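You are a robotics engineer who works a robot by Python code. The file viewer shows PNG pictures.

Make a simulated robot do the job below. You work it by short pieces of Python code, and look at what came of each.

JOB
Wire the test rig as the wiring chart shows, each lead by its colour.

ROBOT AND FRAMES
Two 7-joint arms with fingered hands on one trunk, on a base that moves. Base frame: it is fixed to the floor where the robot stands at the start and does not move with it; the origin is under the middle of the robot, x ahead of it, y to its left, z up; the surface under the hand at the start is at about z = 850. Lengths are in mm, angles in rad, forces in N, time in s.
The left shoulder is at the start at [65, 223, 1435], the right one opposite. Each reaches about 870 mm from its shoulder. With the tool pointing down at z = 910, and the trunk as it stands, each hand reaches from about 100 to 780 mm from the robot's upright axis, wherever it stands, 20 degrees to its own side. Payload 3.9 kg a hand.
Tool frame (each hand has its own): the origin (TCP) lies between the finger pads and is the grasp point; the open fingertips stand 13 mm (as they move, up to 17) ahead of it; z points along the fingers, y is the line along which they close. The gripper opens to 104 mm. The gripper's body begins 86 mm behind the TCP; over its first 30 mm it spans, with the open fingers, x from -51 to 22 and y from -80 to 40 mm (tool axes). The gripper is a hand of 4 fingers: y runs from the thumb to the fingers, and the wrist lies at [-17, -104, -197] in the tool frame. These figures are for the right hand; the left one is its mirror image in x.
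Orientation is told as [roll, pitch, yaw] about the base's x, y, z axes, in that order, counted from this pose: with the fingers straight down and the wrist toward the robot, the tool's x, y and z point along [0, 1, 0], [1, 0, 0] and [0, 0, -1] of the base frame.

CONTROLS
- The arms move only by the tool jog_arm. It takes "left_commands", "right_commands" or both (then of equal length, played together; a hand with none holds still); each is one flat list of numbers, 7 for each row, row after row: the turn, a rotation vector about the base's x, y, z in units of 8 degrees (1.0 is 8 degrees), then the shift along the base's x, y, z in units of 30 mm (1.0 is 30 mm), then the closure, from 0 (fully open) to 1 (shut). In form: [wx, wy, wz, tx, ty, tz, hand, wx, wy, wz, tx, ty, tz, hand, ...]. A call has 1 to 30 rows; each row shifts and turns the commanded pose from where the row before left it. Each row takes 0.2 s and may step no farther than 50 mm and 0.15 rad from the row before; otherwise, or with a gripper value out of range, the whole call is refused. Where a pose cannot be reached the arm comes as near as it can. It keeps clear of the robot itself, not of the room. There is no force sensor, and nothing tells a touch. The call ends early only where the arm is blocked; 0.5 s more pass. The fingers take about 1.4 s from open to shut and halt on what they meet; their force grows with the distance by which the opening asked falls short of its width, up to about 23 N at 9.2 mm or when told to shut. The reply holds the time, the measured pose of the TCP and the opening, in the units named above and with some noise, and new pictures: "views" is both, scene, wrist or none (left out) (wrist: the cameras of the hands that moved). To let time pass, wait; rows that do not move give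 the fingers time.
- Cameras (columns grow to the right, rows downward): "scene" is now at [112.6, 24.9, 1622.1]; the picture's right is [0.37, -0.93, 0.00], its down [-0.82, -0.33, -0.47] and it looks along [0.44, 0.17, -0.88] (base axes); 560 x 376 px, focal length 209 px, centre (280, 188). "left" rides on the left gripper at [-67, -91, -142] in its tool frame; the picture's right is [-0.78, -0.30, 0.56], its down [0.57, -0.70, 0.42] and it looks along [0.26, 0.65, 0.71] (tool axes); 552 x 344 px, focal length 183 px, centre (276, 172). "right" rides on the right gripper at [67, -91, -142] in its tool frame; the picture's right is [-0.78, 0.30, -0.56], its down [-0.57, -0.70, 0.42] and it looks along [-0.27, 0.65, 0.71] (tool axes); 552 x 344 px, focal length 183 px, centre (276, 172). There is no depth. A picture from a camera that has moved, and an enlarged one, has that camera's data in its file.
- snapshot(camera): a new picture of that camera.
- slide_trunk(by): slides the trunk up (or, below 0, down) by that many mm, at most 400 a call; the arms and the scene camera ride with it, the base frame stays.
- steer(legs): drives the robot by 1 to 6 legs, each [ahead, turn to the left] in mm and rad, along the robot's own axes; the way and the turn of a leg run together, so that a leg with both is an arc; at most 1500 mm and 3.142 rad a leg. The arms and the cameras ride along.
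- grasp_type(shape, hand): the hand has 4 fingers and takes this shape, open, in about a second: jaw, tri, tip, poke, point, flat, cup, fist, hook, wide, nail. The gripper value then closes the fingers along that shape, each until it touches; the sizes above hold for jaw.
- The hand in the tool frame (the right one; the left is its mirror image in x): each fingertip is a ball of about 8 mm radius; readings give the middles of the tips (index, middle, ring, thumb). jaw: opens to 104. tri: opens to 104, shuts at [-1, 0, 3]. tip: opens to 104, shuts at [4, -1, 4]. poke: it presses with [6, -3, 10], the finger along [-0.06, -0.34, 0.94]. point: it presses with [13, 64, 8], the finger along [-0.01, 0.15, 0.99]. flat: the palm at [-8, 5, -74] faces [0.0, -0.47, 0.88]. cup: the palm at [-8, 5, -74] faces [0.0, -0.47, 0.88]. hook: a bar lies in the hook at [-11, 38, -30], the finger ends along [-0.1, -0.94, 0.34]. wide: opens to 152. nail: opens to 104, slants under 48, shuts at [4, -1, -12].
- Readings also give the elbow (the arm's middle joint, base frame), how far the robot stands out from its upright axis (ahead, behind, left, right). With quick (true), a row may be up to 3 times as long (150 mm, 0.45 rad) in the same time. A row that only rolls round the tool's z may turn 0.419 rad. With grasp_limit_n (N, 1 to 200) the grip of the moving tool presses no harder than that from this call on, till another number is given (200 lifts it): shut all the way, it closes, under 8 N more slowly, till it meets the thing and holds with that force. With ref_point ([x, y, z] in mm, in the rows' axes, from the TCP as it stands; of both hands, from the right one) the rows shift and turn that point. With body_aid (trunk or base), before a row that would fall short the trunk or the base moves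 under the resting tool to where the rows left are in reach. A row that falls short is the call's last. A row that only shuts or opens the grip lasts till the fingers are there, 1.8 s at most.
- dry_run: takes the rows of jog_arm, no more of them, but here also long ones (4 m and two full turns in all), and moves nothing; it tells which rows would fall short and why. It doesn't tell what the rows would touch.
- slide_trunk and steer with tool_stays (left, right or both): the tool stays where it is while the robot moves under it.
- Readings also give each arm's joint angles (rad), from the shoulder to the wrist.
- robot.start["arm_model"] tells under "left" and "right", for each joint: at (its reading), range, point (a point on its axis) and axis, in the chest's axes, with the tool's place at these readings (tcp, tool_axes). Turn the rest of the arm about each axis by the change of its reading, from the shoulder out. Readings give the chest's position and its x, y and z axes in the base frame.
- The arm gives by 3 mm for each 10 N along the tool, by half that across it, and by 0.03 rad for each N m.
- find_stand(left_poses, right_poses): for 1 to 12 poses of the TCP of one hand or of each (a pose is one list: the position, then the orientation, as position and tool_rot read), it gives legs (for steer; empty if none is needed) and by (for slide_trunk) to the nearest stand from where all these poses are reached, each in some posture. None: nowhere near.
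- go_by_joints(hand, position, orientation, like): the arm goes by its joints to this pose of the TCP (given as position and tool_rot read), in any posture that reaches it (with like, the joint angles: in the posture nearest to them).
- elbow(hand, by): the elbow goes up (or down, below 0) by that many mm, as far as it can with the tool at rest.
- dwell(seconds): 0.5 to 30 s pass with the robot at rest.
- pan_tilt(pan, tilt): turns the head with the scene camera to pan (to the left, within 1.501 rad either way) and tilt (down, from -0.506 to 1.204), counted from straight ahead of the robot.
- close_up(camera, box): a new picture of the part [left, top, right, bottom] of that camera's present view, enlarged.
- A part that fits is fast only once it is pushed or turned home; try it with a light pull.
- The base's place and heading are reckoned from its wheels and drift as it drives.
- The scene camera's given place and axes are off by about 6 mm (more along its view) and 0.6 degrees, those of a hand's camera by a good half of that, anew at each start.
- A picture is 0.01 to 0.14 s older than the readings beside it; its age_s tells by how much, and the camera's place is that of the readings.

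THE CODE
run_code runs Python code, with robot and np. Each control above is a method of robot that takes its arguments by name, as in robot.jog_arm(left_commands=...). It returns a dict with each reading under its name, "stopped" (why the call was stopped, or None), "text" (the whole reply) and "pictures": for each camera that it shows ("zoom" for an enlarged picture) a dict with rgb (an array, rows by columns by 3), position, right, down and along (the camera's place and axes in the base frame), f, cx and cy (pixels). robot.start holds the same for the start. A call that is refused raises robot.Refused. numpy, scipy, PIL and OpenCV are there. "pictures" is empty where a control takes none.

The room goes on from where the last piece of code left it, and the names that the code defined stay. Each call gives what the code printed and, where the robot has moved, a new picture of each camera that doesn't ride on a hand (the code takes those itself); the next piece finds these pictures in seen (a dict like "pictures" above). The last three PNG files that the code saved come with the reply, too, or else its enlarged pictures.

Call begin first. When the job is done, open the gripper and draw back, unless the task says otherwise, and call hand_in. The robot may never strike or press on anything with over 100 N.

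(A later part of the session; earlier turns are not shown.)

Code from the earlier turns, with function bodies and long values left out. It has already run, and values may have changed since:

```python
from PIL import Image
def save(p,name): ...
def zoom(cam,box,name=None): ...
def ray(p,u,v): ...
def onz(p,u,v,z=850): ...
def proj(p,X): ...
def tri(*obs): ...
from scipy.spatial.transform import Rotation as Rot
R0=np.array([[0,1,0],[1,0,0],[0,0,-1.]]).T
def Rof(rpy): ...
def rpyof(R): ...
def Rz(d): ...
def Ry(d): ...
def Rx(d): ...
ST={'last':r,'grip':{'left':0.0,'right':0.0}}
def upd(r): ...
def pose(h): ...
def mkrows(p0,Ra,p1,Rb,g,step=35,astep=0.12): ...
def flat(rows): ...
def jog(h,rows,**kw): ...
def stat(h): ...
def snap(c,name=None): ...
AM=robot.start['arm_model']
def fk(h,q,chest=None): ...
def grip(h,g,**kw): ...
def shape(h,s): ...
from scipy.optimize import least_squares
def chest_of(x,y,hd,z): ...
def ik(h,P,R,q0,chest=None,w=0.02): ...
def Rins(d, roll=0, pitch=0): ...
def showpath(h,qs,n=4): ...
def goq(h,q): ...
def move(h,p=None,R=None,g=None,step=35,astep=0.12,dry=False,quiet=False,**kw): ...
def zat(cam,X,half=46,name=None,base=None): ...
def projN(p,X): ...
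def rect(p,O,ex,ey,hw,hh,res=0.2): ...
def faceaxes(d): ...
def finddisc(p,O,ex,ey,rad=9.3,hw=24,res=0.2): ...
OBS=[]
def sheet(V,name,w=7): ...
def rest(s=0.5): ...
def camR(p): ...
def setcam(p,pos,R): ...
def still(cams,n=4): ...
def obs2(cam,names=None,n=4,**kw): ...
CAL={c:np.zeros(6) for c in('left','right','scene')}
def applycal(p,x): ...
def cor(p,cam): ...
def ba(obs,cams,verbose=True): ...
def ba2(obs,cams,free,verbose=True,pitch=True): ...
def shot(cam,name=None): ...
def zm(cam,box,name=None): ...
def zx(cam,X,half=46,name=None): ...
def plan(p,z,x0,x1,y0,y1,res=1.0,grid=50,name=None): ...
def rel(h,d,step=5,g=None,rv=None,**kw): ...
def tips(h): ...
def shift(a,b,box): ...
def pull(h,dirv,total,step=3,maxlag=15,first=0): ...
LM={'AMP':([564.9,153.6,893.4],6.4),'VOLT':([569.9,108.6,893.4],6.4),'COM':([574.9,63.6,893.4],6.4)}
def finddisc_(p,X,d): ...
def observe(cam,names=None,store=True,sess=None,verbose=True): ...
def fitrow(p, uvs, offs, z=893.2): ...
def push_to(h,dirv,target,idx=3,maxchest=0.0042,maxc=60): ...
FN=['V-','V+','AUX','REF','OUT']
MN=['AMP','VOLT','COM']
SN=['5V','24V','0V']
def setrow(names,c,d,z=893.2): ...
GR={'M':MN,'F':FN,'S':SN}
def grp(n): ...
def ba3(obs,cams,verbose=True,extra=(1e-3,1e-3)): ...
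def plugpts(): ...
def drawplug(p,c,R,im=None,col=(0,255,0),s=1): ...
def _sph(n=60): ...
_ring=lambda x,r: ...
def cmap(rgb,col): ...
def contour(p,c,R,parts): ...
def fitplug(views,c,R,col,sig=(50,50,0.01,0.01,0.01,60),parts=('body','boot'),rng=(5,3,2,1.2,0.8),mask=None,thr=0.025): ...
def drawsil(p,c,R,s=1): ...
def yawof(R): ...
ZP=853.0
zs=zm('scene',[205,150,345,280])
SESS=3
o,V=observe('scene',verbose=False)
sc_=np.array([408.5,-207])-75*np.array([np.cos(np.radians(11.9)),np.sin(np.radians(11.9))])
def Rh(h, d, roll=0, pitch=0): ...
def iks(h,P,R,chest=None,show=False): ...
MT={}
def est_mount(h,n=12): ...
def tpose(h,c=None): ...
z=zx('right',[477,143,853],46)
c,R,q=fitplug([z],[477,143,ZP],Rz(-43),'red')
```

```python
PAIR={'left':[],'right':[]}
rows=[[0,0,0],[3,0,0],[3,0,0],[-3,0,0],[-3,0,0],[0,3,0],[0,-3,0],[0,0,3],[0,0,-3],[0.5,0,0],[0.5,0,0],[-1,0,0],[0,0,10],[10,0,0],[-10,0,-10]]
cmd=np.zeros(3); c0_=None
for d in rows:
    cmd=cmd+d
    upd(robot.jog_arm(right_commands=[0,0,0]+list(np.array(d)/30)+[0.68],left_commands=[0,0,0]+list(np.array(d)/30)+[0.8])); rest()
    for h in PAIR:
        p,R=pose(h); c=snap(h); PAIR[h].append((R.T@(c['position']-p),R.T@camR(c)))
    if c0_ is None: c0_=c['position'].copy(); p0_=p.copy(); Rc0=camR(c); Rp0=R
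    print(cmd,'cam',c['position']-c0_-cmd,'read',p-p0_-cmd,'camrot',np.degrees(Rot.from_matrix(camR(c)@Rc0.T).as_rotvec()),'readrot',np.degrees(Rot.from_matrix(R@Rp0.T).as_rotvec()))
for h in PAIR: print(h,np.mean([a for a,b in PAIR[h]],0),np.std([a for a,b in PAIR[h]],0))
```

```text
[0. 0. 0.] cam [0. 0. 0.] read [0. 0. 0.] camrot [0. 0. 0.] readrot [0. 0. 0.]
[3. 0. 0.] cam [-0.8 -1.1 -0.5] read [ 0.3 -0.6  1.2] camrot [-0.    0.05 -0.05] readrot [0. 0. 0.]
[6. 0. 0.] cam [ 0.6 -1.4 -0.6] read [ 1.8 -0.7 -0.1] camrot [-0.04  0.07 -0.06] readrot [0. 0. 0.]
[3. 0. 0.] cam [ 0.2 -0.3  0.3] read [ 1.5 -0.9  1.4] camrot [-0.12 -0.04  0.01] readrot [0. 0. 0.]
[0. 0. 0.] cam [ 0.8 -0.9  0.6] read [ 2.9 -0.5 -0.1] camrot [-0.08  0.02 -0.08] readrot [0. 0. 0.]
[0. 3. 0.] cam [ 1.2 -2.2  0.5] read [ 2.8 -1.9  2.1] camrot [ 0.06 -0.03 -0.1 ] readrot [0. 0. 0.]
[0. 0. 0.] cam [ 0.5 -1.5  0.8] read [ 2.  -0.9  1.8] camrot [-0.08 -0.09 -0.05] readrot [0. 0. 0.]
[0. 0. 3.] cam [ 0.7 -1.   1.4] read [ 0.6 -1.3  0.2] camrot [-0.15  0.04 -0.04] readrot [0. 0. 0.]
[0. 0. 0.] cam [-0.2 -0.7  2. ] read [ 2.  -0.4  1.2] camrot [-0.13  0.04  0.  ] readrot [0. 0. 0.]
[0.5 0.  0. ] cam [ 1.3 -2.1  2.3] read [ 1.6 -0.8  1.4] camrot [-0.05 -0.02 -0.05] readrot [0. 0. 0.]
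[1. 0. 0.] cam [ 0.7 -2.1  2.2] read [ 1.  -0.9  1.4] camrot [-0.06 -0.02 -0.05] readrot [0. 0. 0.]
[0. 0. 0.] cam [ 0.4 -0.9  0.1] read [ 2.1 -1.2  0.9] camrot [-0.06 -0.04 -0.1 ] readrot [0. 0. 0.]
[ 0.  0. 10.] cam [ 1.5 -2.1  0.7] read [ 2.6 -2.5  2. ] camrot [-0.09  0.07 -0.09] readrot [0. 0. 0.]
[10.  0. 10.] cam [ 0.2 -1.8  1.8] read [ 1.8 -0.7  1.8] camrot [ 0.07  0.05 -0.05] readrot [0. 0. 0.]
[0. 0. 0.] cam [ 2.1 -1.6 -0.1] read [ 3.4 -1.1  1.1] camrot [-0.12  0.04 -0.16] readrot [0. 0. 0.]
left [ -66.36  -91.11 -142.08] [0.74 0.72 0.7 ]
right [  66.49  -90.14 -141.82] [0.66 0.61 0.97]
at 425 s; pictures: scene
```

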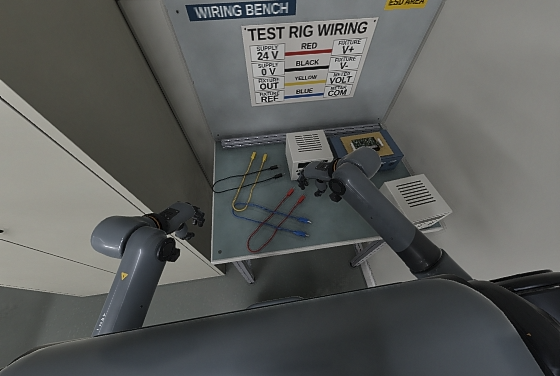

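```python
for h,sg in (('left',-1),('right',1)):
    MT[h]=(np.array([sg*66.5,-90.7,-142.0]),Rot.from_matrix([b for a,b in PAIR[h]]).mean().as_matrix())
EST={}
def meas(h):
    p,R=pose(h); pc,Rc=tpose(h)
    return 0.45*p+0.55*pc,Rot.from_matrix([R,Rc]).mean([0.3,0.7]).as_matrix()
def reset(h): p,R=meas(h); EST[h]=[p,R,0.25,0.005]
def kup(h):
    p,R=meas(h); e=EST[h]
    if np.linalg.norm(p-e[0])>3.5: e[2]=99
    rv=Rot.from_matrix(R@e[1].T).as_rotvec()
    if np.degrees(np.linalg.norm(rv))>0.5: e[3]=99
    K=e[2]/(e[2]+0.25); e[0]=e[0]+K*(p-e[0]); e[2]*=1-K
    K=e[3]/(e[3]+0.005); e[1]=Rot.from_rotvec(K*rv).as_matrix()@e[1]; e[3]*=1-K
def go(h,P=None,R=None,g=None,step=30,astep=0.12,update=True,wait=True,quiet=True,**kw):
    e=EST[h]
    if P is None: P=e[0]
    if R is None: R=e[1]
    if g is None: g=ST['grip'][h]
    P=np.array(P,float); ST['grip'][h]=g
    dist=np.linalg.norm(P-e[0]); ang=np.degrees(np.linalg.norm(Rot.from_matrix(R@e[1].T).as_rotvec()))
    r=jog(h,mkrows(e[0],e[1],P,R,g,step,astep),**kw)
    e[0]=P.copy(); e[1]=R.copy(); e[2]+=(0.1+0.005*dist+0.02*ang)**2; e[3]+=(0.02+0.001*dist+0.004*ang)**2
    if wait: rest()
    p,Rm=pose(h); err=np.linalg.norm(p-P); ea=np.degrees(np.linalg.norm(Rot.from_matrix(Rm@R.T).as_rotvec()))
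    ok=not r['stopped'] and err<5 and ea<2
    if r['stopped'] or (update and not ok): print('!! off',h,round(err,1),round(ea,1)); reset(h); stat(h)
    elif update: kup(h)
    if not quiet: stat(h)
    return ok
def cor(p,cam):
    if cam in EST:
        P,R=EST[cam][:2]; pos=P+R@MT[cam][0]
        if np.linalg.norm(pos-p['position'])<3 and np.degrees(np.linalg.norm(Rot.from_matrix(camR(p)@(R@MT[cam][1]).T).as_rotvec()))<0.5: p=setcam(p,pos,R@MT[cam][1])
    return applycal(p,CAL[cam])
reset('left');reset('right')
def locate(cam,c,d,col,name=None,half=46):
    z=zx(cam,[c[0],c[1],ZP],half); c,R,q=fitplug([z],[c[0],c[1],ZP],Rz(d),col,rng=(6,5,3,2,1.2,0.8))
    print(col,cam,c,round(yawof(R),1),q)
    im=drawsil(z,c,R)
    if name: Image.fromarray(im).save(name)
    return c,yawof(R),im
c,d,_=locate('right',c,-42,'red')
Rg=Rh('right',d+180); fw=Rz(d)@np.array([1.,0,0])
go('right',np.r_[c[:2]-fw[:2]*1.5,900],Rg); c,d,_=locate('right',c,d,'red','a.png')
Rg=Rh('right',d+180); fw=Rz(d)@np.array([1.,0,0])
go('right',np.r_[c[:2]-fw[:2]*1.5,872],Rg,step=10); z=zx('right',c,46,'b.png')
print(ST['last']['right_fingertips'])
```

```text
Traceback (most recent call last):
  File "code69", line 44, in <module>
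    c,d,_=locate('right',c,-42,'red')
          ~~~~~~^^^^^^^^^^^^^^^^^^^^^
  File "code69", line 39, in locate
    z=zx(cam,[c[0],c[1],ZP],half); c,R,q=fitplug([z],[c[0],c[1],ZP],Rz(d),col,rng=(6,5,3,2,1.2,0.8))
              ~^^^
KeyError: 0
at 425 s; pictures: none, as the robot has not moved
```

```python
c,d,_=locate('right',[476.7,148],-42,'red')
Rg=Rh('right',d+180); fw=Rz(d)@np.array([1.,0,0])
go('right',np.r_[c[:2]-fw[:2]*1.5,900],Rg); c,d,_=locate('right',c,d,'red','a.png')
Rg=Rh('right',d+180); fw=Rz(d)@np.array([1.,0,0])
go('right',np.r_[c[:2]-fw[:2]*1.5,872],Rg,step=10); z=zx('right',c,46,'b.png')
print(ST['last']['right_fingertips'])
```

```text
red right [476.75 146.43 853.  ] -42.0 (64, 63)
red right [477.41 145.08 853.  ] -42.3 (50, 48)
[[8.7, 25.3, 4.7], [-10.0, 25.2, 4.1], [-30.2, -6.8, -53.6], [-0.1, -24.9, 2.4]]
at 427 s; pictures: scene, a.png, b.png
```

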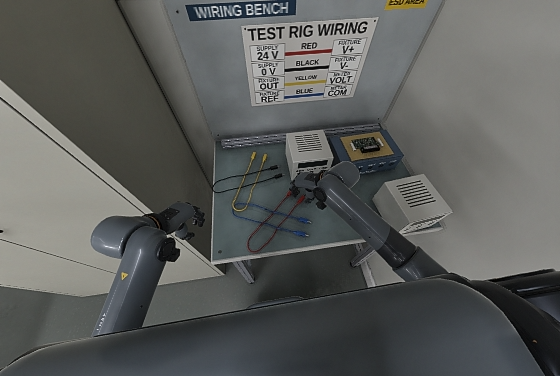

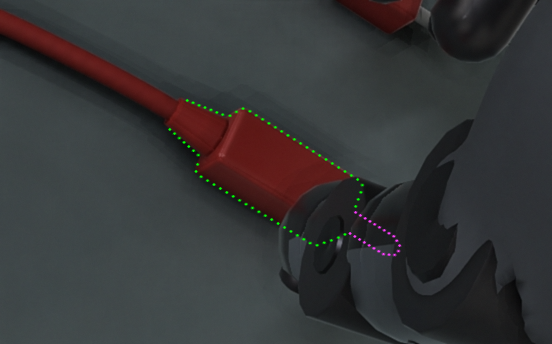

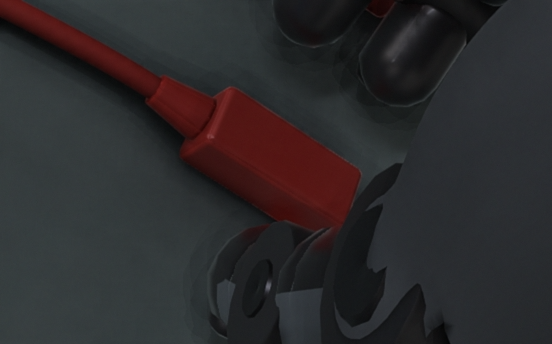

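```python
P=EST['right'][0].copy()
for zt in (866,864,862,860.5,859,857.5,856):
    go('right',[P[0],P[1],zt],step=3,update=False); m=meas('right')[0]
    print(zt,(m-[P[0],P[1],zt]),ST['last']['chest axes'][0][2],ST['last']['right_fingertips'])
    if m[2]-zt>2.5: break
z=zx('right',c,46,'b.png')
```

```text
866 [0.15 0.2  0.74] -0.0001 [[8.7, 25.3, 4.7], [-10.0, 25.2, 4.1], [-30.2, -6.8, -53.6], [-0.1, -24.9, 2.4]]
864 [-0.56 -0.87  0.36] -0.0001 [[8.7, 25.3, 4.7], [-10.0, 25.2, 4.1], [-30.2, -6.8, -53.6], [-0.1, -24.9, 2.4]]
862 [-0.26 -0.98  1.09] 0.0001 [[9.4, 24.0, 3.5], [-10.0, 25.2, 4.1], [-30.2, -6.8, -53.6], [-0.1, -24.9, 2.4]]
860.5 [ 0.14 -0.87  2.42] 0.0003 [[9.4, 24.0, 3.5], [-11.2, 24.2, 3.5], [-30.2, -6.8, -53.6], [-0.7, -26.2, 2.6]]
859 [0.69 0.45 3.31] 0.0006 [[9.4, 24.0, 3.5], [-11.2, 24.2, 3.5], [-30.2, -6.8, -53.6], [0.7, -26.4, 2.8]]
at 432 s; pictures: scene, b.png
```

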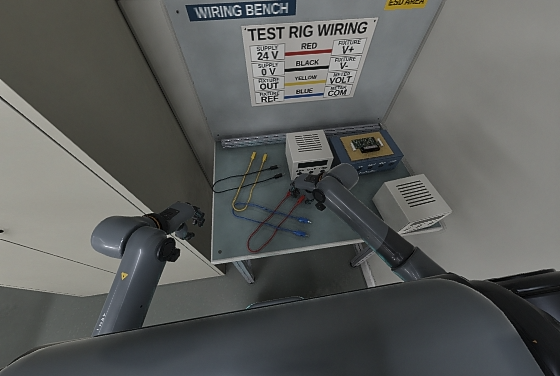

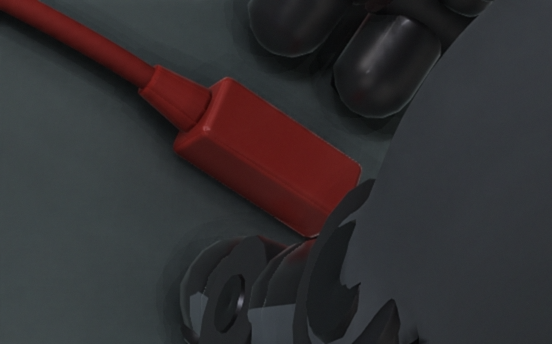

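```python
ZT=861.8
go('right',[P[0],P[1],ZT],step=3,update=False)
r=grip('right',1.0); rest(); print(ST['last']['right_grip_width'],ST['last']['right_fingertips'])
z1=zx('right',c,46)
go('right',[P[0],P[1],ZT+20],step=5); print(ST['last']['right_grip_width'],ST['last']['right_fingertips'])
z2=zx('right',c+[0,0,20],46)
Image.fromarray(np.hstack([z1['rgb'],z2['rgb']])).save('b.png')
```

```text
grip 1.0 w 22.6 [[8.5, 18.8, 3.7], [-10.7, 16.6, 4.7], [-30.2, -6.8, -53.6], [-1.0, -24.4, 3.9]]
9.5 [[8.1, 11.8, 4.1], [-10.5, 9.7, 4.4], [-30.2, -6.8, -53.6], [-1.0, -20.8, 4.6]]
1.6 [[7.5, 7.8, 3.4], [-11.1, 5.9, 3.5], [-30.6, -6.1, -63.0], [-0.7, -14.9, 2.8]]
at 437 s; pictures: scene, b.png
```

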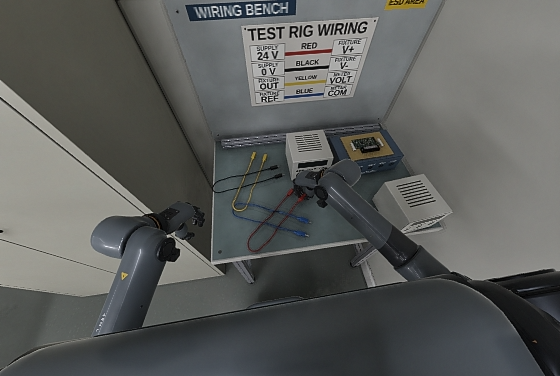

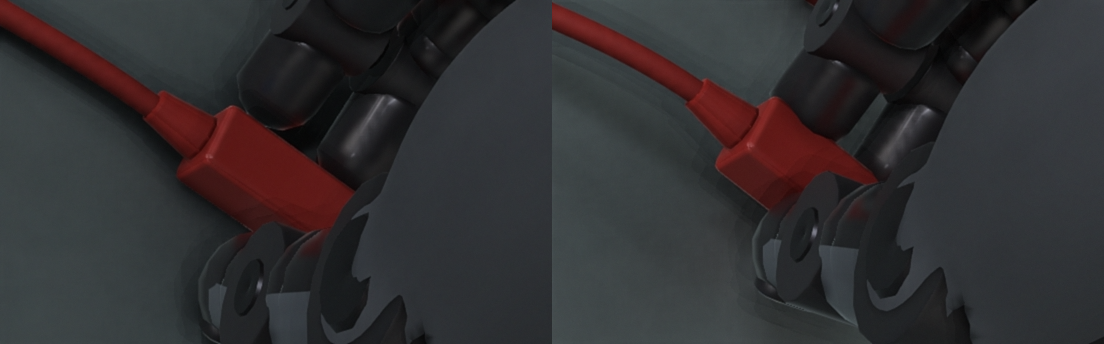

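```python
for i in range(2):
    rest(); print(ST['last']['right_grip_width'],ST['last']['right_fingertips'])
z2=zx('right',c+[0,0,20],46,'a.png')
zl=zx('left',c+[0,0,20],46,'b.png')
print(zl['position'])
```

```text
1.6 [[7.5, 7.8, 3.4], [-11.1, 5.9, 3.5], [-30.0, -5.0, -63.5], [-0.7, -14.9, 2.8]]
1.6 [[7.5, 7.8, 3.4], [-11.1, 5.9, 3.5], [-30.0, -5.0, -63.5], [-0.7, -14.9, 2.8]]
[ 217.59  450.08 1098.24]
at 438 s; pictures: scene, a.png, b.png
```

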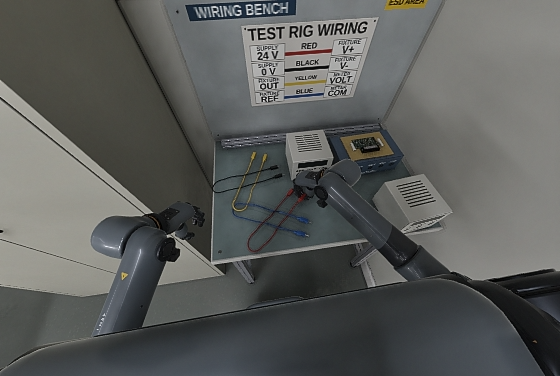

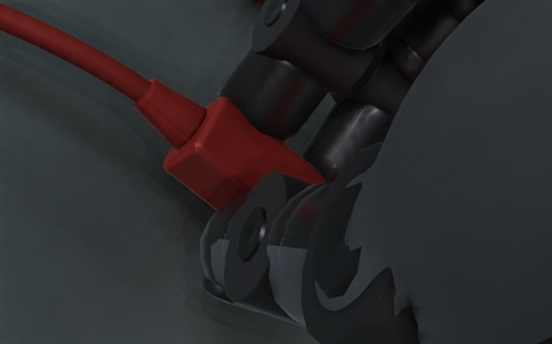

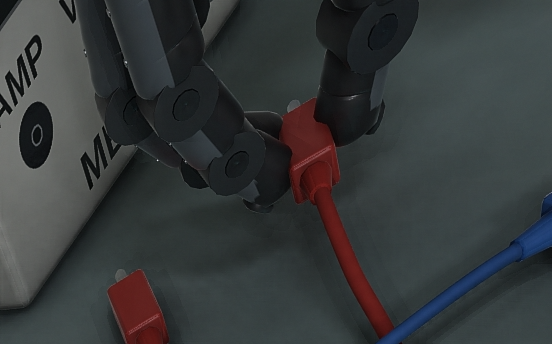

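```python
bt,e=tri((z2,143,91),(zl,322,203)); print('boot end',bt,e)
Pt_,Rt_=EST['right'][:2]
c1=bt+fw*25
best=None
for ro in (-35,-20,0,20,35):
    cc,RR,q=fitplug([z2,zl],c1,Rz(d)@Rx(ro),'red',sig=(10,10,10,20,15,15),rng=(3,2,1.5,1,0.8))
    print(ro,Rt_.T@(cc-Pt_),Rot.from_matrix(RR).as_euler('xyz',degrees=True),q)
    if best is None or q[1]>best[2][1]: best=(cc,RR,q)
Image.fromarray(np.hstack([drawsil(p,*best[:2]) for p in(z2,zl)])).save('a.png')
```

```text
boot end [453.59 161.58 873.83] [2.2, 2.2]
-35 [-0.34 -4.45  4.8 ] [-37.42   4.47 -44.75] (57, 43)
-20 [-0.01 -2.48  7.93] [-34.27   9.67 -41.39] (47, 39)
0 [ 1.77 -4.2   5.19] [ 11.04  11.2  -40.27] (64, 45)
20 [ 1.7  -4.21  5.19] [ 11.02  11.43 -40.28] (64, 46)
35 [ 0.65 -4.44  4.65] [ 52.72   4.71 -44.81] (57, 41)
at 438 s; pictures: a.png
```

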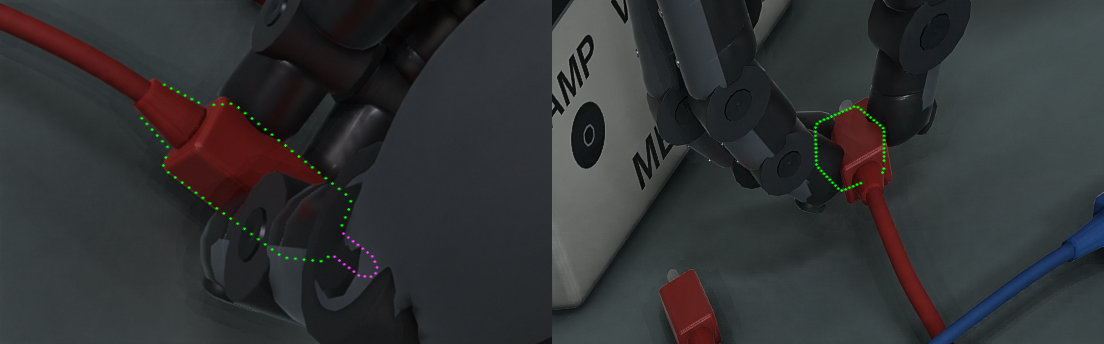

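```python
go('right',[465,70,884],Rh('right',-45+180),step=15,wait=False)
go('right',[460,10,884],Rh('right',-25+180),step=15,wait=False)
go('right',[487,-10,884],Rh('right',-8+180),step=12)
z1=zx('right',EST['right'][0],60)
go('right',[487,-10,863.2],step=5,update=False)
print(ST['last']['right_grip_width'],ST['last']['right_fingertips'])
grip('right',0.68); rest(); print(ST['last']['right_grip_width'],ST['last']['right_fingertips'])
z2=zx('right',[487,-10,855],60)
go('right',[487,-10,940],step=15)
Image.fromarray(np.hstack([z1['rgb'],z2['rgb']])).save('a.png')
zs=zm('scene',[205,130,385,280],'b.png')
```

```text
1.7 [[7.5, 7.8, 3.4], [-11.1, 5.9, 3.5], [-29.8, -4.0, -63.4], [-0.1, -15.3, 3.2]]
grip 0.68 w 35.2 [[9.5, 24.5, 4.1], [-10.5, 24.9, 4.1], [-30.2, -6.6, -54.0], [0.7, -25.8, 2.3]]
35.2 [[9.5, 24.5, 4.1], [-10.5, 24.9, 4.1], [-30.2, -6.6, -54.0], [0.7, -25.8, 2.3]]
at 448 s; pictures: scene, a.png, b.png
```

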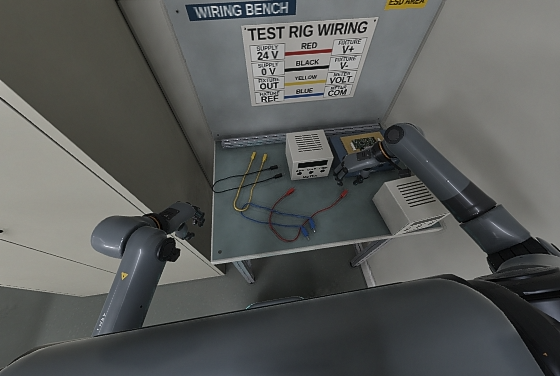

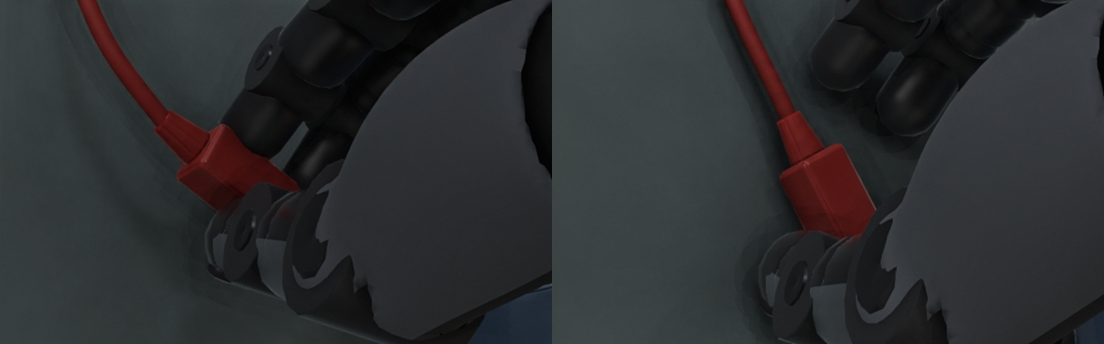

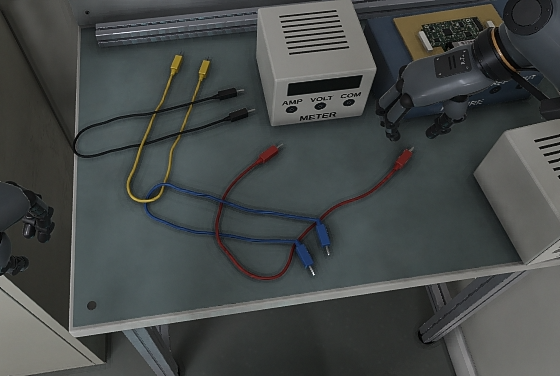

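```python
c0=onz(zs,403,159,ZP); c1=onz(zs,413,146,ZP); d0=np.degrees(np.arctan2(*(c1-c0)[[1,0]])); print(c0,d0)
go('right',[480,-15,1000],step=20)
c,d,_=locate('right',c0,d0,'red','a.png')
iks('right',np.r_[c[:2],862],Rh('right',d),show=True)
stat('right')
```

```text
[494.85 -19.64 853.  ] -41.95566794135001
red right [494.83 -17.61 853.  ] -43.3 (65, 63)
right [495. -18. 862.] (array([ 0.46, -0.14,  0.25,  1.08, -0.65, -1.97,  2.34]), 'mg 0.04', 'elbow', array([ 212.,   90., 1087.]))
right t 449.8 pos [480.3, -15.2, 999.3] rpy [ 0.29  0.23 81.93] w 35.2 elbow [138.8, -206.6, 1181.7] q [0.084, 1.007, -0.091, 1.909, 1.562, -1.375, -0.962] out [533.0, 235.0, 390.0, 542.0] chest z 1332.8
at 450 s; pictures: scene, a.png
```

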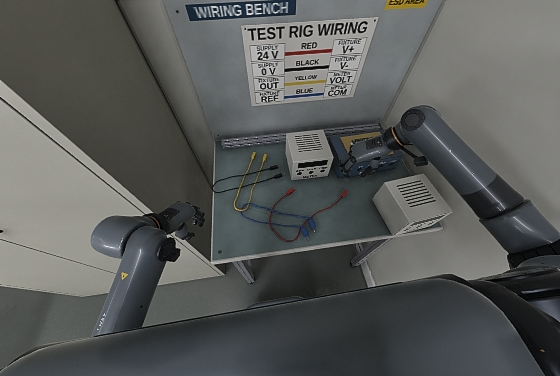

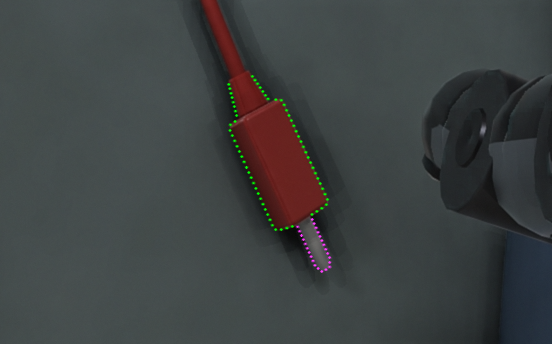

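```python
for zc in (1380,1420,1460):
    ch=chest_of(-30.7,241,6.2,zc); print('chest',zc)
    for P,dd in [(np.r_[c[:2],862],-43),(np.r_[c[:2],862],-30),([555,-90,896],9),([575,-223,896],9)]: iks('right',P,Rh('right',dd),ch,True)
```

```text
chest 1380
right [495. -18. 862.] (array([ 0.48, -0.1 ,  0.21,  0.91, -0.56, -1.86,  2.43]), 'mg 0.15', 'elbow', array([ 218.,   79., 1136.]))
right [495. -18. 862.] (array([ 0.39, -0.11,  0.14,  1.02, -0.63, -1.79,  2.24]), 'mg 0.21', 'elbow', array([ 194.,   78., 1123.]))
right [555 -90 896] (array([ 0.27,  0.21, -0.13,  1.25, -0.39, -1.55,  1.69]), 'mg 0.46', 'elbow', array([ 178.,  -14., 1115.]))
right [ 575 -223  896] (array([ 0.34,  0.43, -0.04,  1.04, -0.22, -1.35,  1.57]), 'mg 0.66', 'elbow', array([ 203.,  -69., 1142.]))
chest 1420
right [495. -18. 862.] (array([ 0.52, -0.05,  0.16,  0.72, -0.47, -1.74,  2.53]), 'mg 0.26', 'elbow', array([ 232.,   71., 1183.]))
right [495. -18. 862.] (array([ 0.42, -0.07,  0.1 ,  0.85, -0.56, -1.69,  2.33]), 'mg 0.31', 'elbow', array([ 206.,   71., 1168.]))
right [555 -90 896] (array([ 0.29,  0.28, -0.25,  1.12, -0.29, -1.47,  1.81]), 'mg 0.54', 'elbow', array([ 185.,  -27., 1160.]))
right [ 575 -223  896] (array([ 0.37,  0.44, -0.13,  0.88, -0.18, -1.24,  1.66]), 'mg 0.77', 'elbow', array([ 213.,  -67., 1187.]))
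chest 1460
right [495. -18. 862.] (array([ 0.64,  0.02,  0.02,  0.41, -0.27, -1.58,  2.64]), 'mg 0.36', 'elbow', array([ 261.,   65., 1244.]))
right [495. -18. 862.] (array([ 0.48,  0.04, -0.15,  0.65, -0.28, -1.6 ,  2.49]), 'mg 0.41', 'elbow', array([ 226.,   52., 1217.]))
right [555 -90 896] (array([ 0.33,  0.26, -0.29,  0.95, -0.29, -1.35,  1.88]), 'mg 0.65', 'elbow', array([ 196.,  -19., 1203.]))
right [ 575 -223  896] (array([ 0.45,  0.44, -0.27,  0.65, -0.12, -1.1 ,  1.76]), 'mg 0.62', 'elbow', array([ 233.,  -59., 1236.]))
at 450 s; pictures: none, as the robot has not moved
```

```python
r=upd(robot.slide_trunk(by=70)); rest(); reset('left'); reset('right')
go('right',[480,-15,1040],Rz(0)@R0,wait=False)
go('right',[480,-15,1010],Rz(-70)@R0,quiet=False)
go('right',[480,-15,960],Rh('right',-38),quiet=False)
c,d,_=locate('right',c,d,'red','a.png')
```

```text
right t 457.9 pos [478.9, -14.7, 1009.4] rpy [ -0.17   0.52 -69.61] w 35.2 elbow [109.0, -13.4, 1121.4] q [0.033, 0.197, -0.272, 1.833, -0.452, -1.812, 1.494] out [537.0, 235.0, 388.0, 379.0] chest z 1403.8
right t 460.6 pos [480.9, -14.6, 959.2] rpy [   0.23   -0.57 -127.71] w 35.2 elbow [188.8, 98.6, 1145.5] q [0.38, -0.182, 0.204, 1.258, -0.738, -2.011, 2.194] out [621.0, 235.0, 388.0, 362.0] chest z 1404.1
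red right [491.07 -20.34 853.  ] -43.2 (64, 63)
at 461 s; pictures: scene, a.png
```

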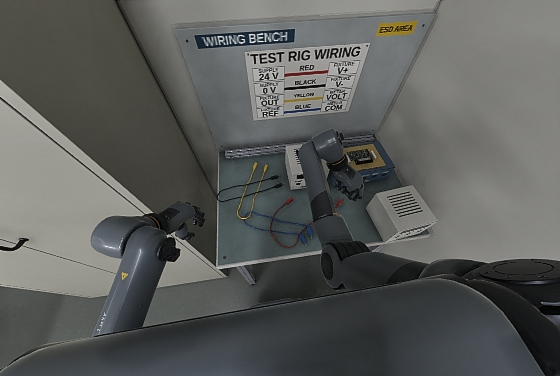

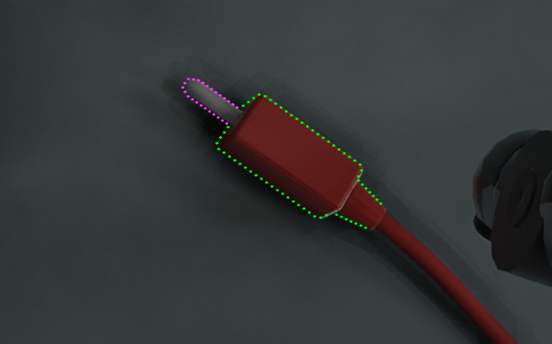

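```python
PO=[]; ZP=856.0
PLG={'r2':([493,-19],-43,'red'),'r1':([510,183],-40,'red'),'k2':([587,226],-75,'black'),'y1':([702,327],-14,'yellow'),'y2':([689,280],-15,'yellow')}
def plugobs(cam,names):
    base=shot(cam); V=[]; W,H=(560,376) if cam=='scene' else (552,344)
    for n in names:
        c,d,col=PLG[n]; X=np.r_[c[:2],ZP]
        if (X-base['position'])@base['along']<30: continue
        u,v=proj(base,X)
        if not(25<u<W-25 and 25<v<H-25): continue
        zr=zat(cam,X,46,None,base); z=cor(zr,cam)
        try: cc,R,q=fitplug([z],X,Rz(d),col,rng=(7,5,3,2,1.2,0.8))
        except Exception as ex: continue
        ok=q[1]>=50 and q[1]>0.85*q[0]
        print('  ',cam,n,cc,round(yawof(R),1),q,ok)
        if ok: PO.append(dict(cam=cam,n=n,p={k:v for k,v in zr.items() if k!='rgb'},uv=projN(z,cc),t=ST['last']['time'],sess=SESS))
def both(cam):
    plugobs(cam,PLG); o,V=observe(cam,MN+FN,verbose=False); print('   sockets',{k:(v-LM[k][0]).round(1).tolist() for k,v in o.items()})
SESS=3
both('right')
for P,R in [([470,-40,950],Rz(-80)@R0),([450,-20,960],Rz(-20)@R0),([460,-30,970],Rz(40)@R0),([500,-70,1000],Rz(90)@R0),([450,10,950],Rz(20)@Rx(-25)@Ry(-20)@R0),([440,0,1000],Rz(-20)@Ry(25)@R0)]:
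    go('right',P,R); print(P); both('right')
```

```text
right r2 [492.23 -19.88 856.  ] -43.2 (64, 59) True
   sockets {}
[470, -40, 950]
   right r2 [491.99 -19.51 856.  ] -43.3 (65, 55) False
   sockets {'COM': [0.0, -0.2, -5.2]}
[450, -20, 960]
   right r2 [493.41 -20.05 856.  ] -43.1 (60, 58) True
   right r1 [510.2  182.77 856.  ] -53.0 (70, 61) True
   right k2 [585.62 225.79 856.  ] -69.0 (68, 49) False
   sockets {'AMP': [0.1, -0.8, -0.3], 'VOLT': [0.1, -0.7, -0.2], 'COM': [0.1, -0.6, -0.1], 'V-': [0.0, -0.2, 0.3]}
[460, -30, 970]
   right r2 [493.76 -18.78 856.  ] -42.9 (63, 61) True
   right r1 [510.56 184.24 856.  ] -52.9 (64, 59) True
   right k2 [585.79 227.44 856.  ] -71.7 (60, 44) False
   right y1 [698.5  329.87 856.  ] -16.0 (59, 59) True
   right y2 [684.67 282.14 856.  ] -16.2 (23, 23) False
   sockets {'AMP': [-0.0, 0.4, 0.1], 'VOLT': [-0.0, 0.4, 0.3], 'COM': [-0.1, 0.5, 0.4], 'AUX': [-0.3, 1.6, 1.2], 'REF': [-0.3, 2.1, 1.3], 'OUT': [-0.4, 2.8, 1.5]}
[500, -70, 1000]
   right r2 [492.71 -19.   856.  ] -43.1 (64, 61) True
   right r1 [509.01 183.65 856.  ] -53.8 (58, 54) True
   right k2 [589.04 239.59 856.  ] -51.7 (23, 21) False
   sockets {'V+': [-0.1, 0.8, -0.1], 'AUX': [-0.2, 1.0, 0.2]}
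[450, 10, 950]
   right r2 [493.62 -19.51 856.  ] -43.1 (54, 51) True
   right r1 [510.77 183.86 856.  ] -53.3 (70, 48) False
   right k2 [586.23 227.08 856.  ] -71.1 (66, 47) False
   right y1 [698.94 328.9  856.  ] -15.1 (56, 56) True
   right y2 [685.14 281.3  856.  ] -15.3 (57, 57) True
   sockets {'AMP': [0.0, -0.2, -0.1], 'VOLT': [0.0, -0.1, -0.1], 'COM': [-0.0, 0.0, -0.1], 'V-': [-0.1, 0.4, 0.0], 'REF': [-0.2, 1.3, 0.1], 'OUT': [-0.3, 1.8, 0.1]}
[440, 0, 1000]
   right r2 [493.32 -18.28 856.  ] -43.1 (63, 60) True
   right r1 [510.41 183.7  856.  ] -52.5 (66, 56) False
   right k2 [585.95 225.82 856.  ] -69.9 (60, 31) False
   sockets {'AMP': [-0.0, 0.3, -0.6], 'VOLT': [-0.0, 0.4, -0.6], 'COM': [-0.1, 0.6, -0.6], 'V-': [-0.2, 1.3, 0.1]}
at 477 s; pictures: scene, 984_zoom.png, 985_zoom.png, 986_zoom.png
```

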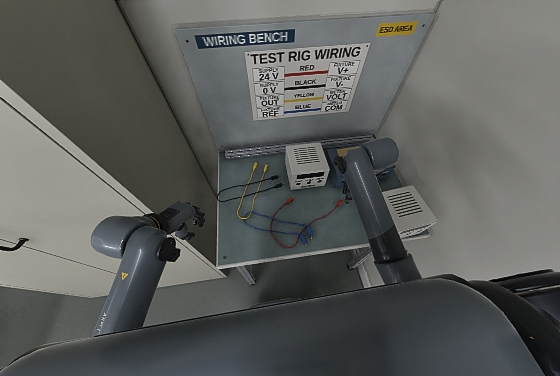

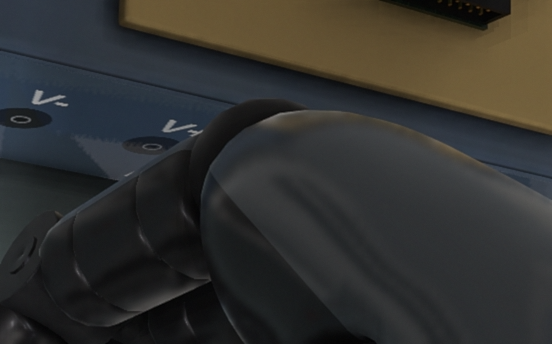

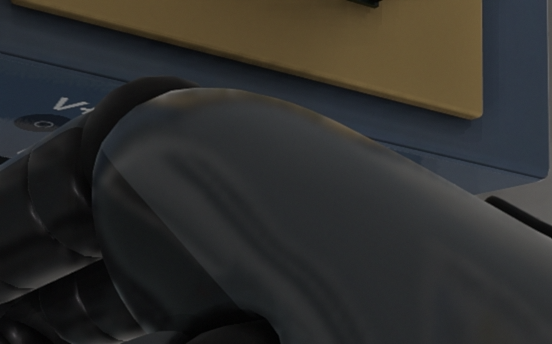

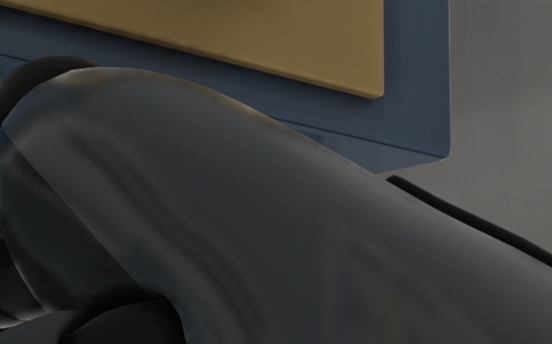

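```python
go('right',[440,-130,1090],Rz(-10)@R0,quiet=False)
both('scene')
for P,R in [([460,270,990],Rz(-20)@R0),([490,230,960],Rz(-75)@R0),([440,230,950],Rz(30)@R0),([450,190,960],Rz(-10)@Ry(-25)@R0),([450,260,990],Rz(-40)@Ry(20)@R0)]:
    go('left',P,R); print(P); both('left')
stat('left')
```

```text
right t 479.3 pos [441.0, -130.6, 1092.4] rpy [ 0.29  0.17 -9.97] w 35.2 elbow [21.4, -84.4, 1138.2] q [-0.269, 0.354, 0.265, 2.293, 0.321, -1.447, 0.234] out [485.0, 235.0, 388.0, 479.0] chest z 1403.8
   scene r2 [493.22 -19.25 856.  ] -43.1 (56, 56) True
   scene r1 [510.36 183.64 856.  ] -52.5 (59, 59) True
   scene k2 [585.97 226.31 856.  ] -69.5 (62, 61) True
   scene y1 [698.72 328.   856.  ] -16.1 (53, 53) True
   scene y2 [685.07 280.82 856.  ] -16.1 (52, 52) True
   sockets {'AMP': [0.0, -0.1, -0.4], 'VOLT': [0.0, -0.1, -0.2], 'COM': [0.0, -0.0, -0.1], 'V-': [-0.0, 0.2, 0.3], 'V+': [-0.0, 0.1, 0.2], 'AUX': [-0.0, 0.1, 0.2], 'REF': [-0.0, 0.2, 0.4], 'OUT': [-0.1, 0.4, 0.5]}
[460, 270, 990]
   left r2 [490.91 -19.86 856.  ] -43.4 (52, 52) True
   left r1 [508.17 183.99 856.  ] -52.6 (59, 58) True
   left k2 [584.88 227.7  856.  ] -68.9 (65, 46) False
   sockets {'AMP': [0.1, -0.9, -1.6], 'VOLT': [0.2, -1.5, -1.6], 'COM': [0.2, -2.1, -1.6], 'V-': [0.6, -3.7, -2.0], 'V+': [0.7, -4.2, -2.0]}
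[490, 230, 960]
   left r2 [492.96 -19.68 856.  ] -43.6 (55, 55) True
   left r1 [509.71 185.97 856.  ] -52.2 (60, 55) True
   left k2 [586.42 229.27 856.  ] -67.8 (34, 21) False
   left y2 [686.69 284.23 856.  ] -16.8 (54, 45) False
   sockets {}
[440, 230, 950]
   left r1 [508.43 183.27 856.  ] -52.7 (66, 58) True
   left k2 [584.44 227.11 856.  ] -69.3 (66, 55) False
   left y1 [699.05 330.39 856.  ] -16.1 (59, 59) True
   left y2 [684.68 282.07 856.  ] -16.2 (58, 58) True
   sockets {'AMP': [0.0, -0.4, -2.2], 'VOLT': [0.1, -0.9, -2.4], 'COM': [0.1, -1.4, -2.7]}
[450, 190, 960]
   left r2 [490.46 -18.4  856.  ] -42.5 (52, 39) False
   left r1 [507.88 184.45 856.  ] -51.8 (63, 55) True
   left k2 [583.99 228.53 856.  ] -68.0 (41, 31) False
   sockets {'AMP': [-0.1, 0.6, -1.2], 'VOLT': [-0.0, 0.1, -1.2], 'COM': [0.0, -0.2, -1.3], 'V-': [0.1, -0.9, -1.5], 'V+': [0.1, -0.9, -1.6], 'AUX': [0.1, -0.9, -1.6], 'REF': [0.1, -0.8, -1.6], 'OUT': [0.1, -0.5, -1.7]}
[450, 260, 990]
   left r2 [491.55 -19.1  856.  ] -43.5 (54, 54) True
   left r1 [509.11 184.35 856.  ] -52.5 (62, 61) True
   left k2 [581.75 227.02 856.  ] -67.2 (27, 22) False
   sockets {'AMP': [0.0, -0.2, -1.1], 'VOLT': [0.1, -0.6, -1.1], 'COM': [0.1, -1.1, -1.1], 'V-': [0.4, -2.4, -1.6]}
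left t 493.7 pos [450.4, 259.7, 991.4] rpy [ -0.06  19.82 -39.82] w 20.9 elbow [242.4, 584.5, 1250.7] q [0.862, 0.529, -1.264, 1.745, 0.808, -1.223, 0.571] out [558.0, 235.0, 370.0, 479.0] chest z 1403.0
at 494 s; pictures: scene, 1076_zoom.png, 1077_zoom.png, 1078_zoom.png
```

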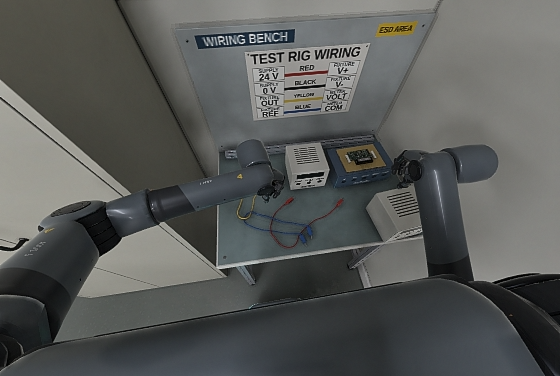

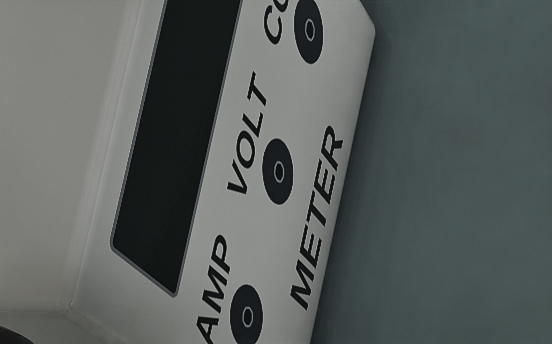

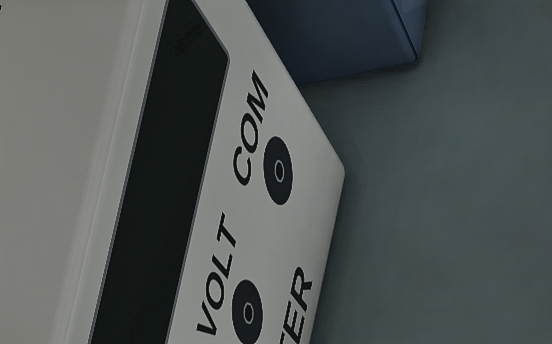

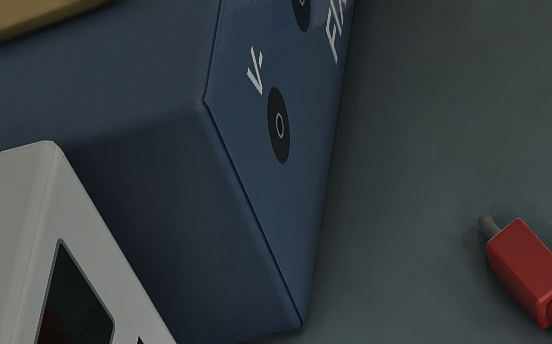

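```python
def ba4(obs,po,cams=('left','right','scene')):
    al=obs+po; gk=sorted({(o['sess'],grp(o['n'])) for o in obs}); pk=sorted({(o['sess'],o['n']) for o in po}); vk=sorted({(o['cam'],o['t']) for o in al})
    G0=np.array([np.r_[np.array(LM[GR[g][len(GR[g])//2]][0])[:2],LM[GR[g][0]][1]] for s,g in gk]); P0=np.array([PLG[n][0] for s,n in pk],float)
    Rr=np.array([camR(o['p']) for o in al]); pos=np.array([o['p']['position'] for o in al]); xy=np.array([np.r_[(np.array(o['uv'])-[o['p']['cx'],o['p']['cy']])/o['p']['f'],1] for o in al]); xy/=np.linalg.norm(xy,axis=1)[:,None]
    ci=np.array([cams.index(o['cam']) for o in al]); vi=np.array([vk.index((o['cam'],o['t'])) for o in al])
    gi=np.array([gk.index((o['sess'],grp(o['n']))) for o in obs]); kk=np.array([(GR[grp(o['n'])].index(o['n'])-(len(GR[grp(o['n'])])-1)/2)*45 for o in obs]); pi=np.array([pk.index((o['sess'],o['n'])) for o in po])
    sg=np.array([(0.25 if o['cam']=='scene' else 0.15)*(1 if i<len(obs) else 2) for i,o in enumerate(al)])
    n1=6*len(cams); n2=n1+2; n3=n2+3*len(gk); n4=n3+2*len(pk)
    def f(x,raw=False):
        cal=x[:n1].reshape(-1,6); G=x[n2:n3].reshape(-1,3); Pp=x[n3:n4].reshape(-1,2); Vw=x[n4:].reshape(-1,6)
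        t=np.radians(G[gi,2]); X=np.vstack([np.c_[G[gi,0]+kk*np.sin(t),G[gi,1]-kk*np.cos(t),np.full(len(gi),x[n1])],np.c_[Pp[pi],np.full(len(pi),x[n1+1])]])
        T=cal[ci]+Vw[vi]; d=np.einsum('nij,nj->ni',Rr,Rot.from_rotvec(np.radians(T[:,3:])).apply(xy)); v=X-pos-np.einsum('nij,nj->ni',Rr,T[:,:3]); e=v-d*(v*d).sum(1)[:,None]
        if raw: return e
        pri=np.concatenate([np.r_[cal[i,:3]/(6 if c=='scene' else 3.5),cal[i,3:]/(0.6 if c=='scene' else 0.35)] for i,c in enumerate(cams)])
        return np.r_[(e/sg[:,None]).ravel(),pri,(Vw/np.array([.6,.6,.6,.06,.06,.06])).ravel(),(x[n1+1]-856.2)/0.7,((G-G0)/100).ravel()]
    s=least_squares(f,np.r_[np.concatenate([CAL[c] for c in cams]),892,856,G0.ravel(),P0.ravel(),np.zeros(6*len(vk))],loss='soft_l1',f_scale=2)
    cov=np.sqrt(np.diag(np.linalg.inv(s.jac.T@s.jac))); x=s.x
    print('cost',s.cost,'n',len(al),'z',x[n1:n2],cov[n1:n2],'res',np.linalg.norm(f(x,True),axis=1).mean(),'view sd',x[n4:].reshape(-1,6).std(0))
    for i,c in enumerate(cams): print(c,x[6*i:6*i+6],'+-',cov[6*i:6*i+6])
    G=dict(zip(gk,x[n2:n3].reshape(-1,3))); print(G); print(dict(zip(pk,x[n3:n4].reshape(-1,2))))
    return {c:x[6*i:6*i+6] for i,c in enumerate(cams)},G,x[n1:n2]
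cal4,G4,zz4=ba4(OBS,PO)
```

```text
cost 67.5049125067972 n 226 z [892.04 856.02] [0.46 0.47] res 0.06983516623341435 view sd [0.35 0.56 0.51 0.03 0.02 0.03]
left [ 0.38  2.02  0.7  -0.17  0.02  0.14] +- [0.47 0.41 0.43 0.06 0.07 0.04]
right [ 0.97 -2.4  -2.43  0.26  0.23  0.03] +- [0.43 0.38 0.38 0.06 0.05 0.04]
scene [ 2.97 -1.65 -7.06  0.12  0.12  0.17] +- [1.25 2.13 1.02 0.14 0.09 0.06]
{(0, 'F'): array([ 547.72, -122.45,    5.47]), (0, 'M'): array([569.68, 108.42,   6.34]), (1, 'F'): array([ 548.46, -128.47,    5.11]), (1, 'M'): array([571.73, 102.41,   6.03]), (2, 'F'): array([ 583.98, -130.7 ,    9.18]), (2, 'M'): array([571.11, 102.38,   6.02]), (3, 'F'): array([ 583.86, -130.5 ,    9.2 ]), (3, 'M'): array([570.99, 102.52,   6.03])}
{(3, 'k2'): array([585.52, 227.4 ]), (3, 'r1'): array([509.71, 184.49]), (3, 'r2'): array([492.73, -18.83]), (3, 'y1'): array([698.53, 329.93]), (3, 'y2'): array([684.85, 282.29])}
at 494 s; pictures: none, as the robot has not moved
```

```python
CAL.update(cal4); ZS=892.0
setrow(MN,G4[(3,'M')][:2],6.03,ZS); setrow(FN,G4[(3,'F')][:2],9.2,ZS)
go('left',[430,330,1000],Rz(-40)@R0); upd(robot.elbow(hand='left',by=-100)); rest(); reset('left')
def shut(h,n=4,**kw):
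    w=None
    for i in range(n):
        ST['grip'][h]=1.0
        r=upd(robot.jog_arm(**{h+'_commands':[0,0,0,0,0,0,1.0]*(1 if i==0 else 3)},**kw)); T=np.array(r[h+'_fingertips'])
        print('  shut',r['time'],r[h+'_grip_width'],T[[0,1,3]].tolist())
        if w is not None and np.abs(T[[0,1,3],1]-w).max()<0.6: break
        w=T[[0,1,3],1]
go('right',[480,-30,990],Rz(-70)@R0)
c,d=np.array([492.7,-18.8,856]),-43
dg=-38; fw=Rz(d)@np.array([1.,0,0]); Rg=Rh('right',dg)
go('right',np.r_[c[:2]-fw[:2]*4,905],Rg,quiet=False); c,d,_=locate('right',c,d,'red')
go('right',np.r_[c[:2]-fw[:2]*4,875],Rg,step=10); c,d,im=locate('right',c,d,'red')
Rg=Rh('right',d+2)
go('right',np.r_[c[:2]-fw[:2]*4,867],Rg,step=4); 
go('right',np.r_[c[:2]-fw[:2]*4,863],Rg,step=2,update=False); print(meas('right')[0]); stat('right')
z1=zx('right',c,46)
shut('right')
z2=zx('right',c,46)
Image.fromarray(np.vstack([np.hstack([im,z1['rgb']]),np.hstack([z2['rgb'],zx('left',c,46)['rgb']])])).save('a.png')
```

```text
right t 502.3 pos [489.8, -18.7, 904.9] rpy [   0.06    0.06 -127.88] w 35.2 elbow [198.1, 57.5, 1148.0] q [0.382, -0.024, 0.026, 1.087, -0.442, -1.939, 2.384] out [630.0, 235.0, 427.0, 367.0] chest z 1404.5
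red right [492.39 -19.92 856.  ] -43.3 (48, 48)
red right [492.89 -19.54 856.  ] -43.9 (61, 52)
[489.77 -15.81 863.22]
right t 506.3 pos [489.0, -16.4, 861.9] rpy [   0.      0.06 -131.78] w 34.7 elbow [213.5, 61.3, 1153.9] q [0.442, -0.024, 0.056, 0.89, -0.401, -1.833, 2.501] out [630.0, 235.0, 427.0, 364.0] chest z 1404.5
  shut 507.0 22.1 [[8.7, 17.9, 4.2], [-12.0, 17.7, 4.4], [0.3, -21.2, 2.4]]
  shut 508.1 4.1 [[7.9, 9.6, 5.0], [-10.8, 8.6, 4.2], [0.3, -14.2, 2.8]]
  shut 508.9 3.0 [[8.2, 9.7, 3.1], [-10.8, 8.6, 4.2], [0.3, -14.2, 2.8]]
at 509 s; pictures: scene, a.png
```

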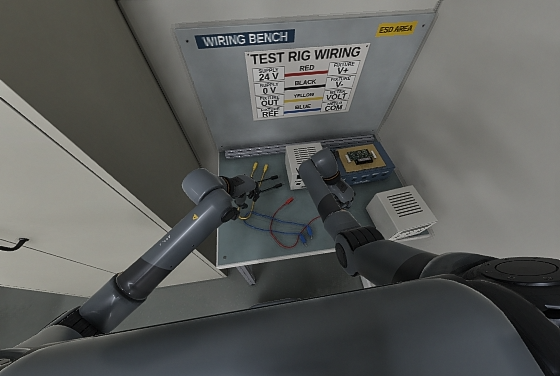

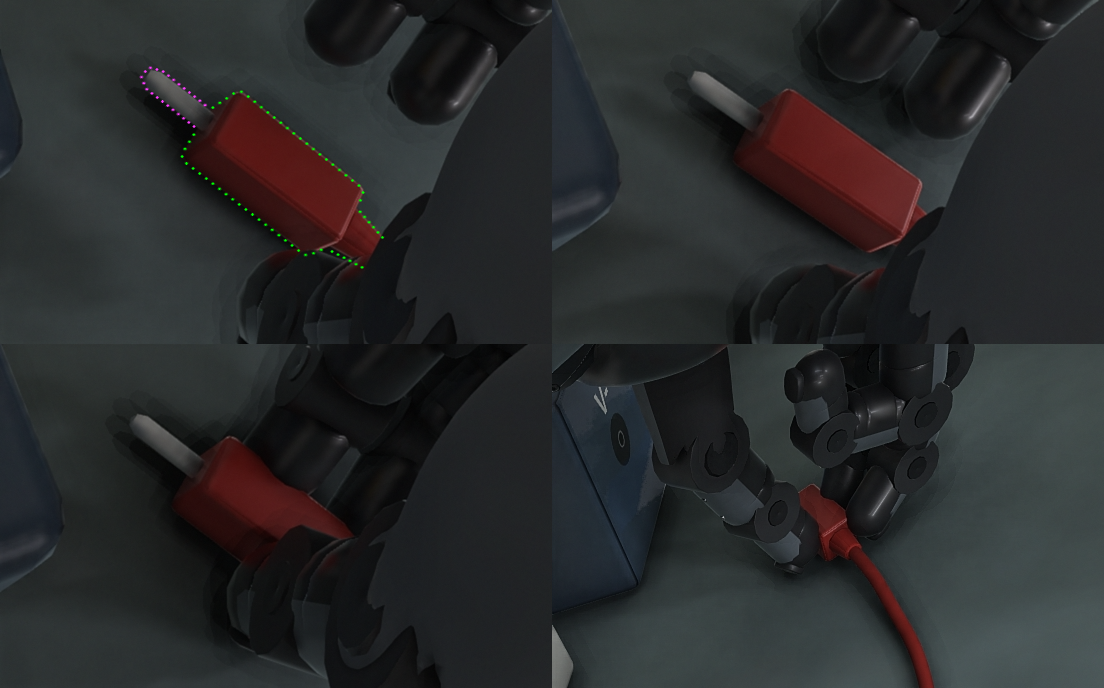

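```python
P=EST['right'][0].copy()
go('right',P+[0,0,25],step=6); print(ST['last']['right_fingertips'])
HP={}
def inhand(h,col,init=None,views=None,name=None):
    Pt_,Rt_=EST[h][:2]; Rb=np.diag([1.,-1,-1]) if h=='right' else np.diag([-1.,1,-1])
    c_,R_=init if init is not None else (np.array([4. if h=='right' else -4.,-2.5,6]),Rb)
    z=zx(h,Pt_+Rt_@(c_+R_[:,0]*8),46)
    cc,RR,q=fitplug([z],Pt_+Rt_@c_,Pt_ is None or Rt_@R_,col,sig=(4,1.5,1.5,15,5,5),parts=('body','pin'),rng=(3,2,1.5,1,0.7),mask=lambda k,m:k=='pin' or m[0]>11 or (m[0]>3 and m[2]<0))
    HP[h]=(Rt_.T@(cc-Pt_),Rt_.T@RR)
    print('in hand: centre',HP[h][0],'tip',HP[h][0]+HP[h][1][:,0]*28.7,'rpy',Rot.from_matrix(Rb.T@HP[h][1]).as_euler('xyz',degrees=True),q)
    im=drawsil(z,cc,RR)
    if name: Image.fromarray(im).save(name)
    return im
im=inhand('right','red')
def sock(n): return np.array(LM[n][0]),Rz(LM[n][1])@np.array([1.,0,0]),LM[n][1]
X,ax,dS=sock('V+')
go('right',[505,-55,897],Rh('right',-15),step=15,wait=False)
go('right',X-ax*(33+25)+[0,0,6],Rh('right',dS),step=12,quiet=False)
im2=inhand('right','red',HP['right'])
go('left',[535,225,930],Rz(-45)@R0,quiet=False)
zl=zx('left',X-ax*20,46); zs=zx('scene',X-ax*20,46)
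Image.fromarray(np.vstack([np.hstack([im,im2]),np.hstack([zl['rgb'],zs['rgb'][:344,:552]])])).save('a.png')
```

```text
[[8.0, 10.1, 4.2], [-10.8, 8.6, 4.2], [-30.1, -4.7, -63.9], [0.3, -14.2, 2.8]]
in hand: centre [ 3.2   0.96 11.99] tip [31.81  3.24 12.23] rpy [ 0.09  0.47 -4.54] (43, 41)
right t 513.8 pos [518.2, -95.3, 896.5] rpy [  0.4   -0.11 -80.79] w 2.4 elbow [142.2, -34.5, 1130.1] q [0.134, 0.271, -0.201, 1.356, -0.349, -1.532, 1.751] out [586.0, 235.0, 426.0, 446.0] chest z 1403.8
in hand: centre [ 3.1   1.11 12.73] tip [31.69  3.57 13.18] rpy [ 1.19  0.89 -4.92] (43, 42)
left t 516.2 pos [536.4, 224.9, 929.2] rpy [  0.11   0.   -45.38] w 20.9 elbow [187.3, 510.6, 1168.5] q [0.564, 0.208, -0.925, 1.339, 0.529, -0.864, 0.066] out [620.0, 235.0, 319.0, 446.0] chest z 1403.8
at 516 s; pictures: scene, a.png
```

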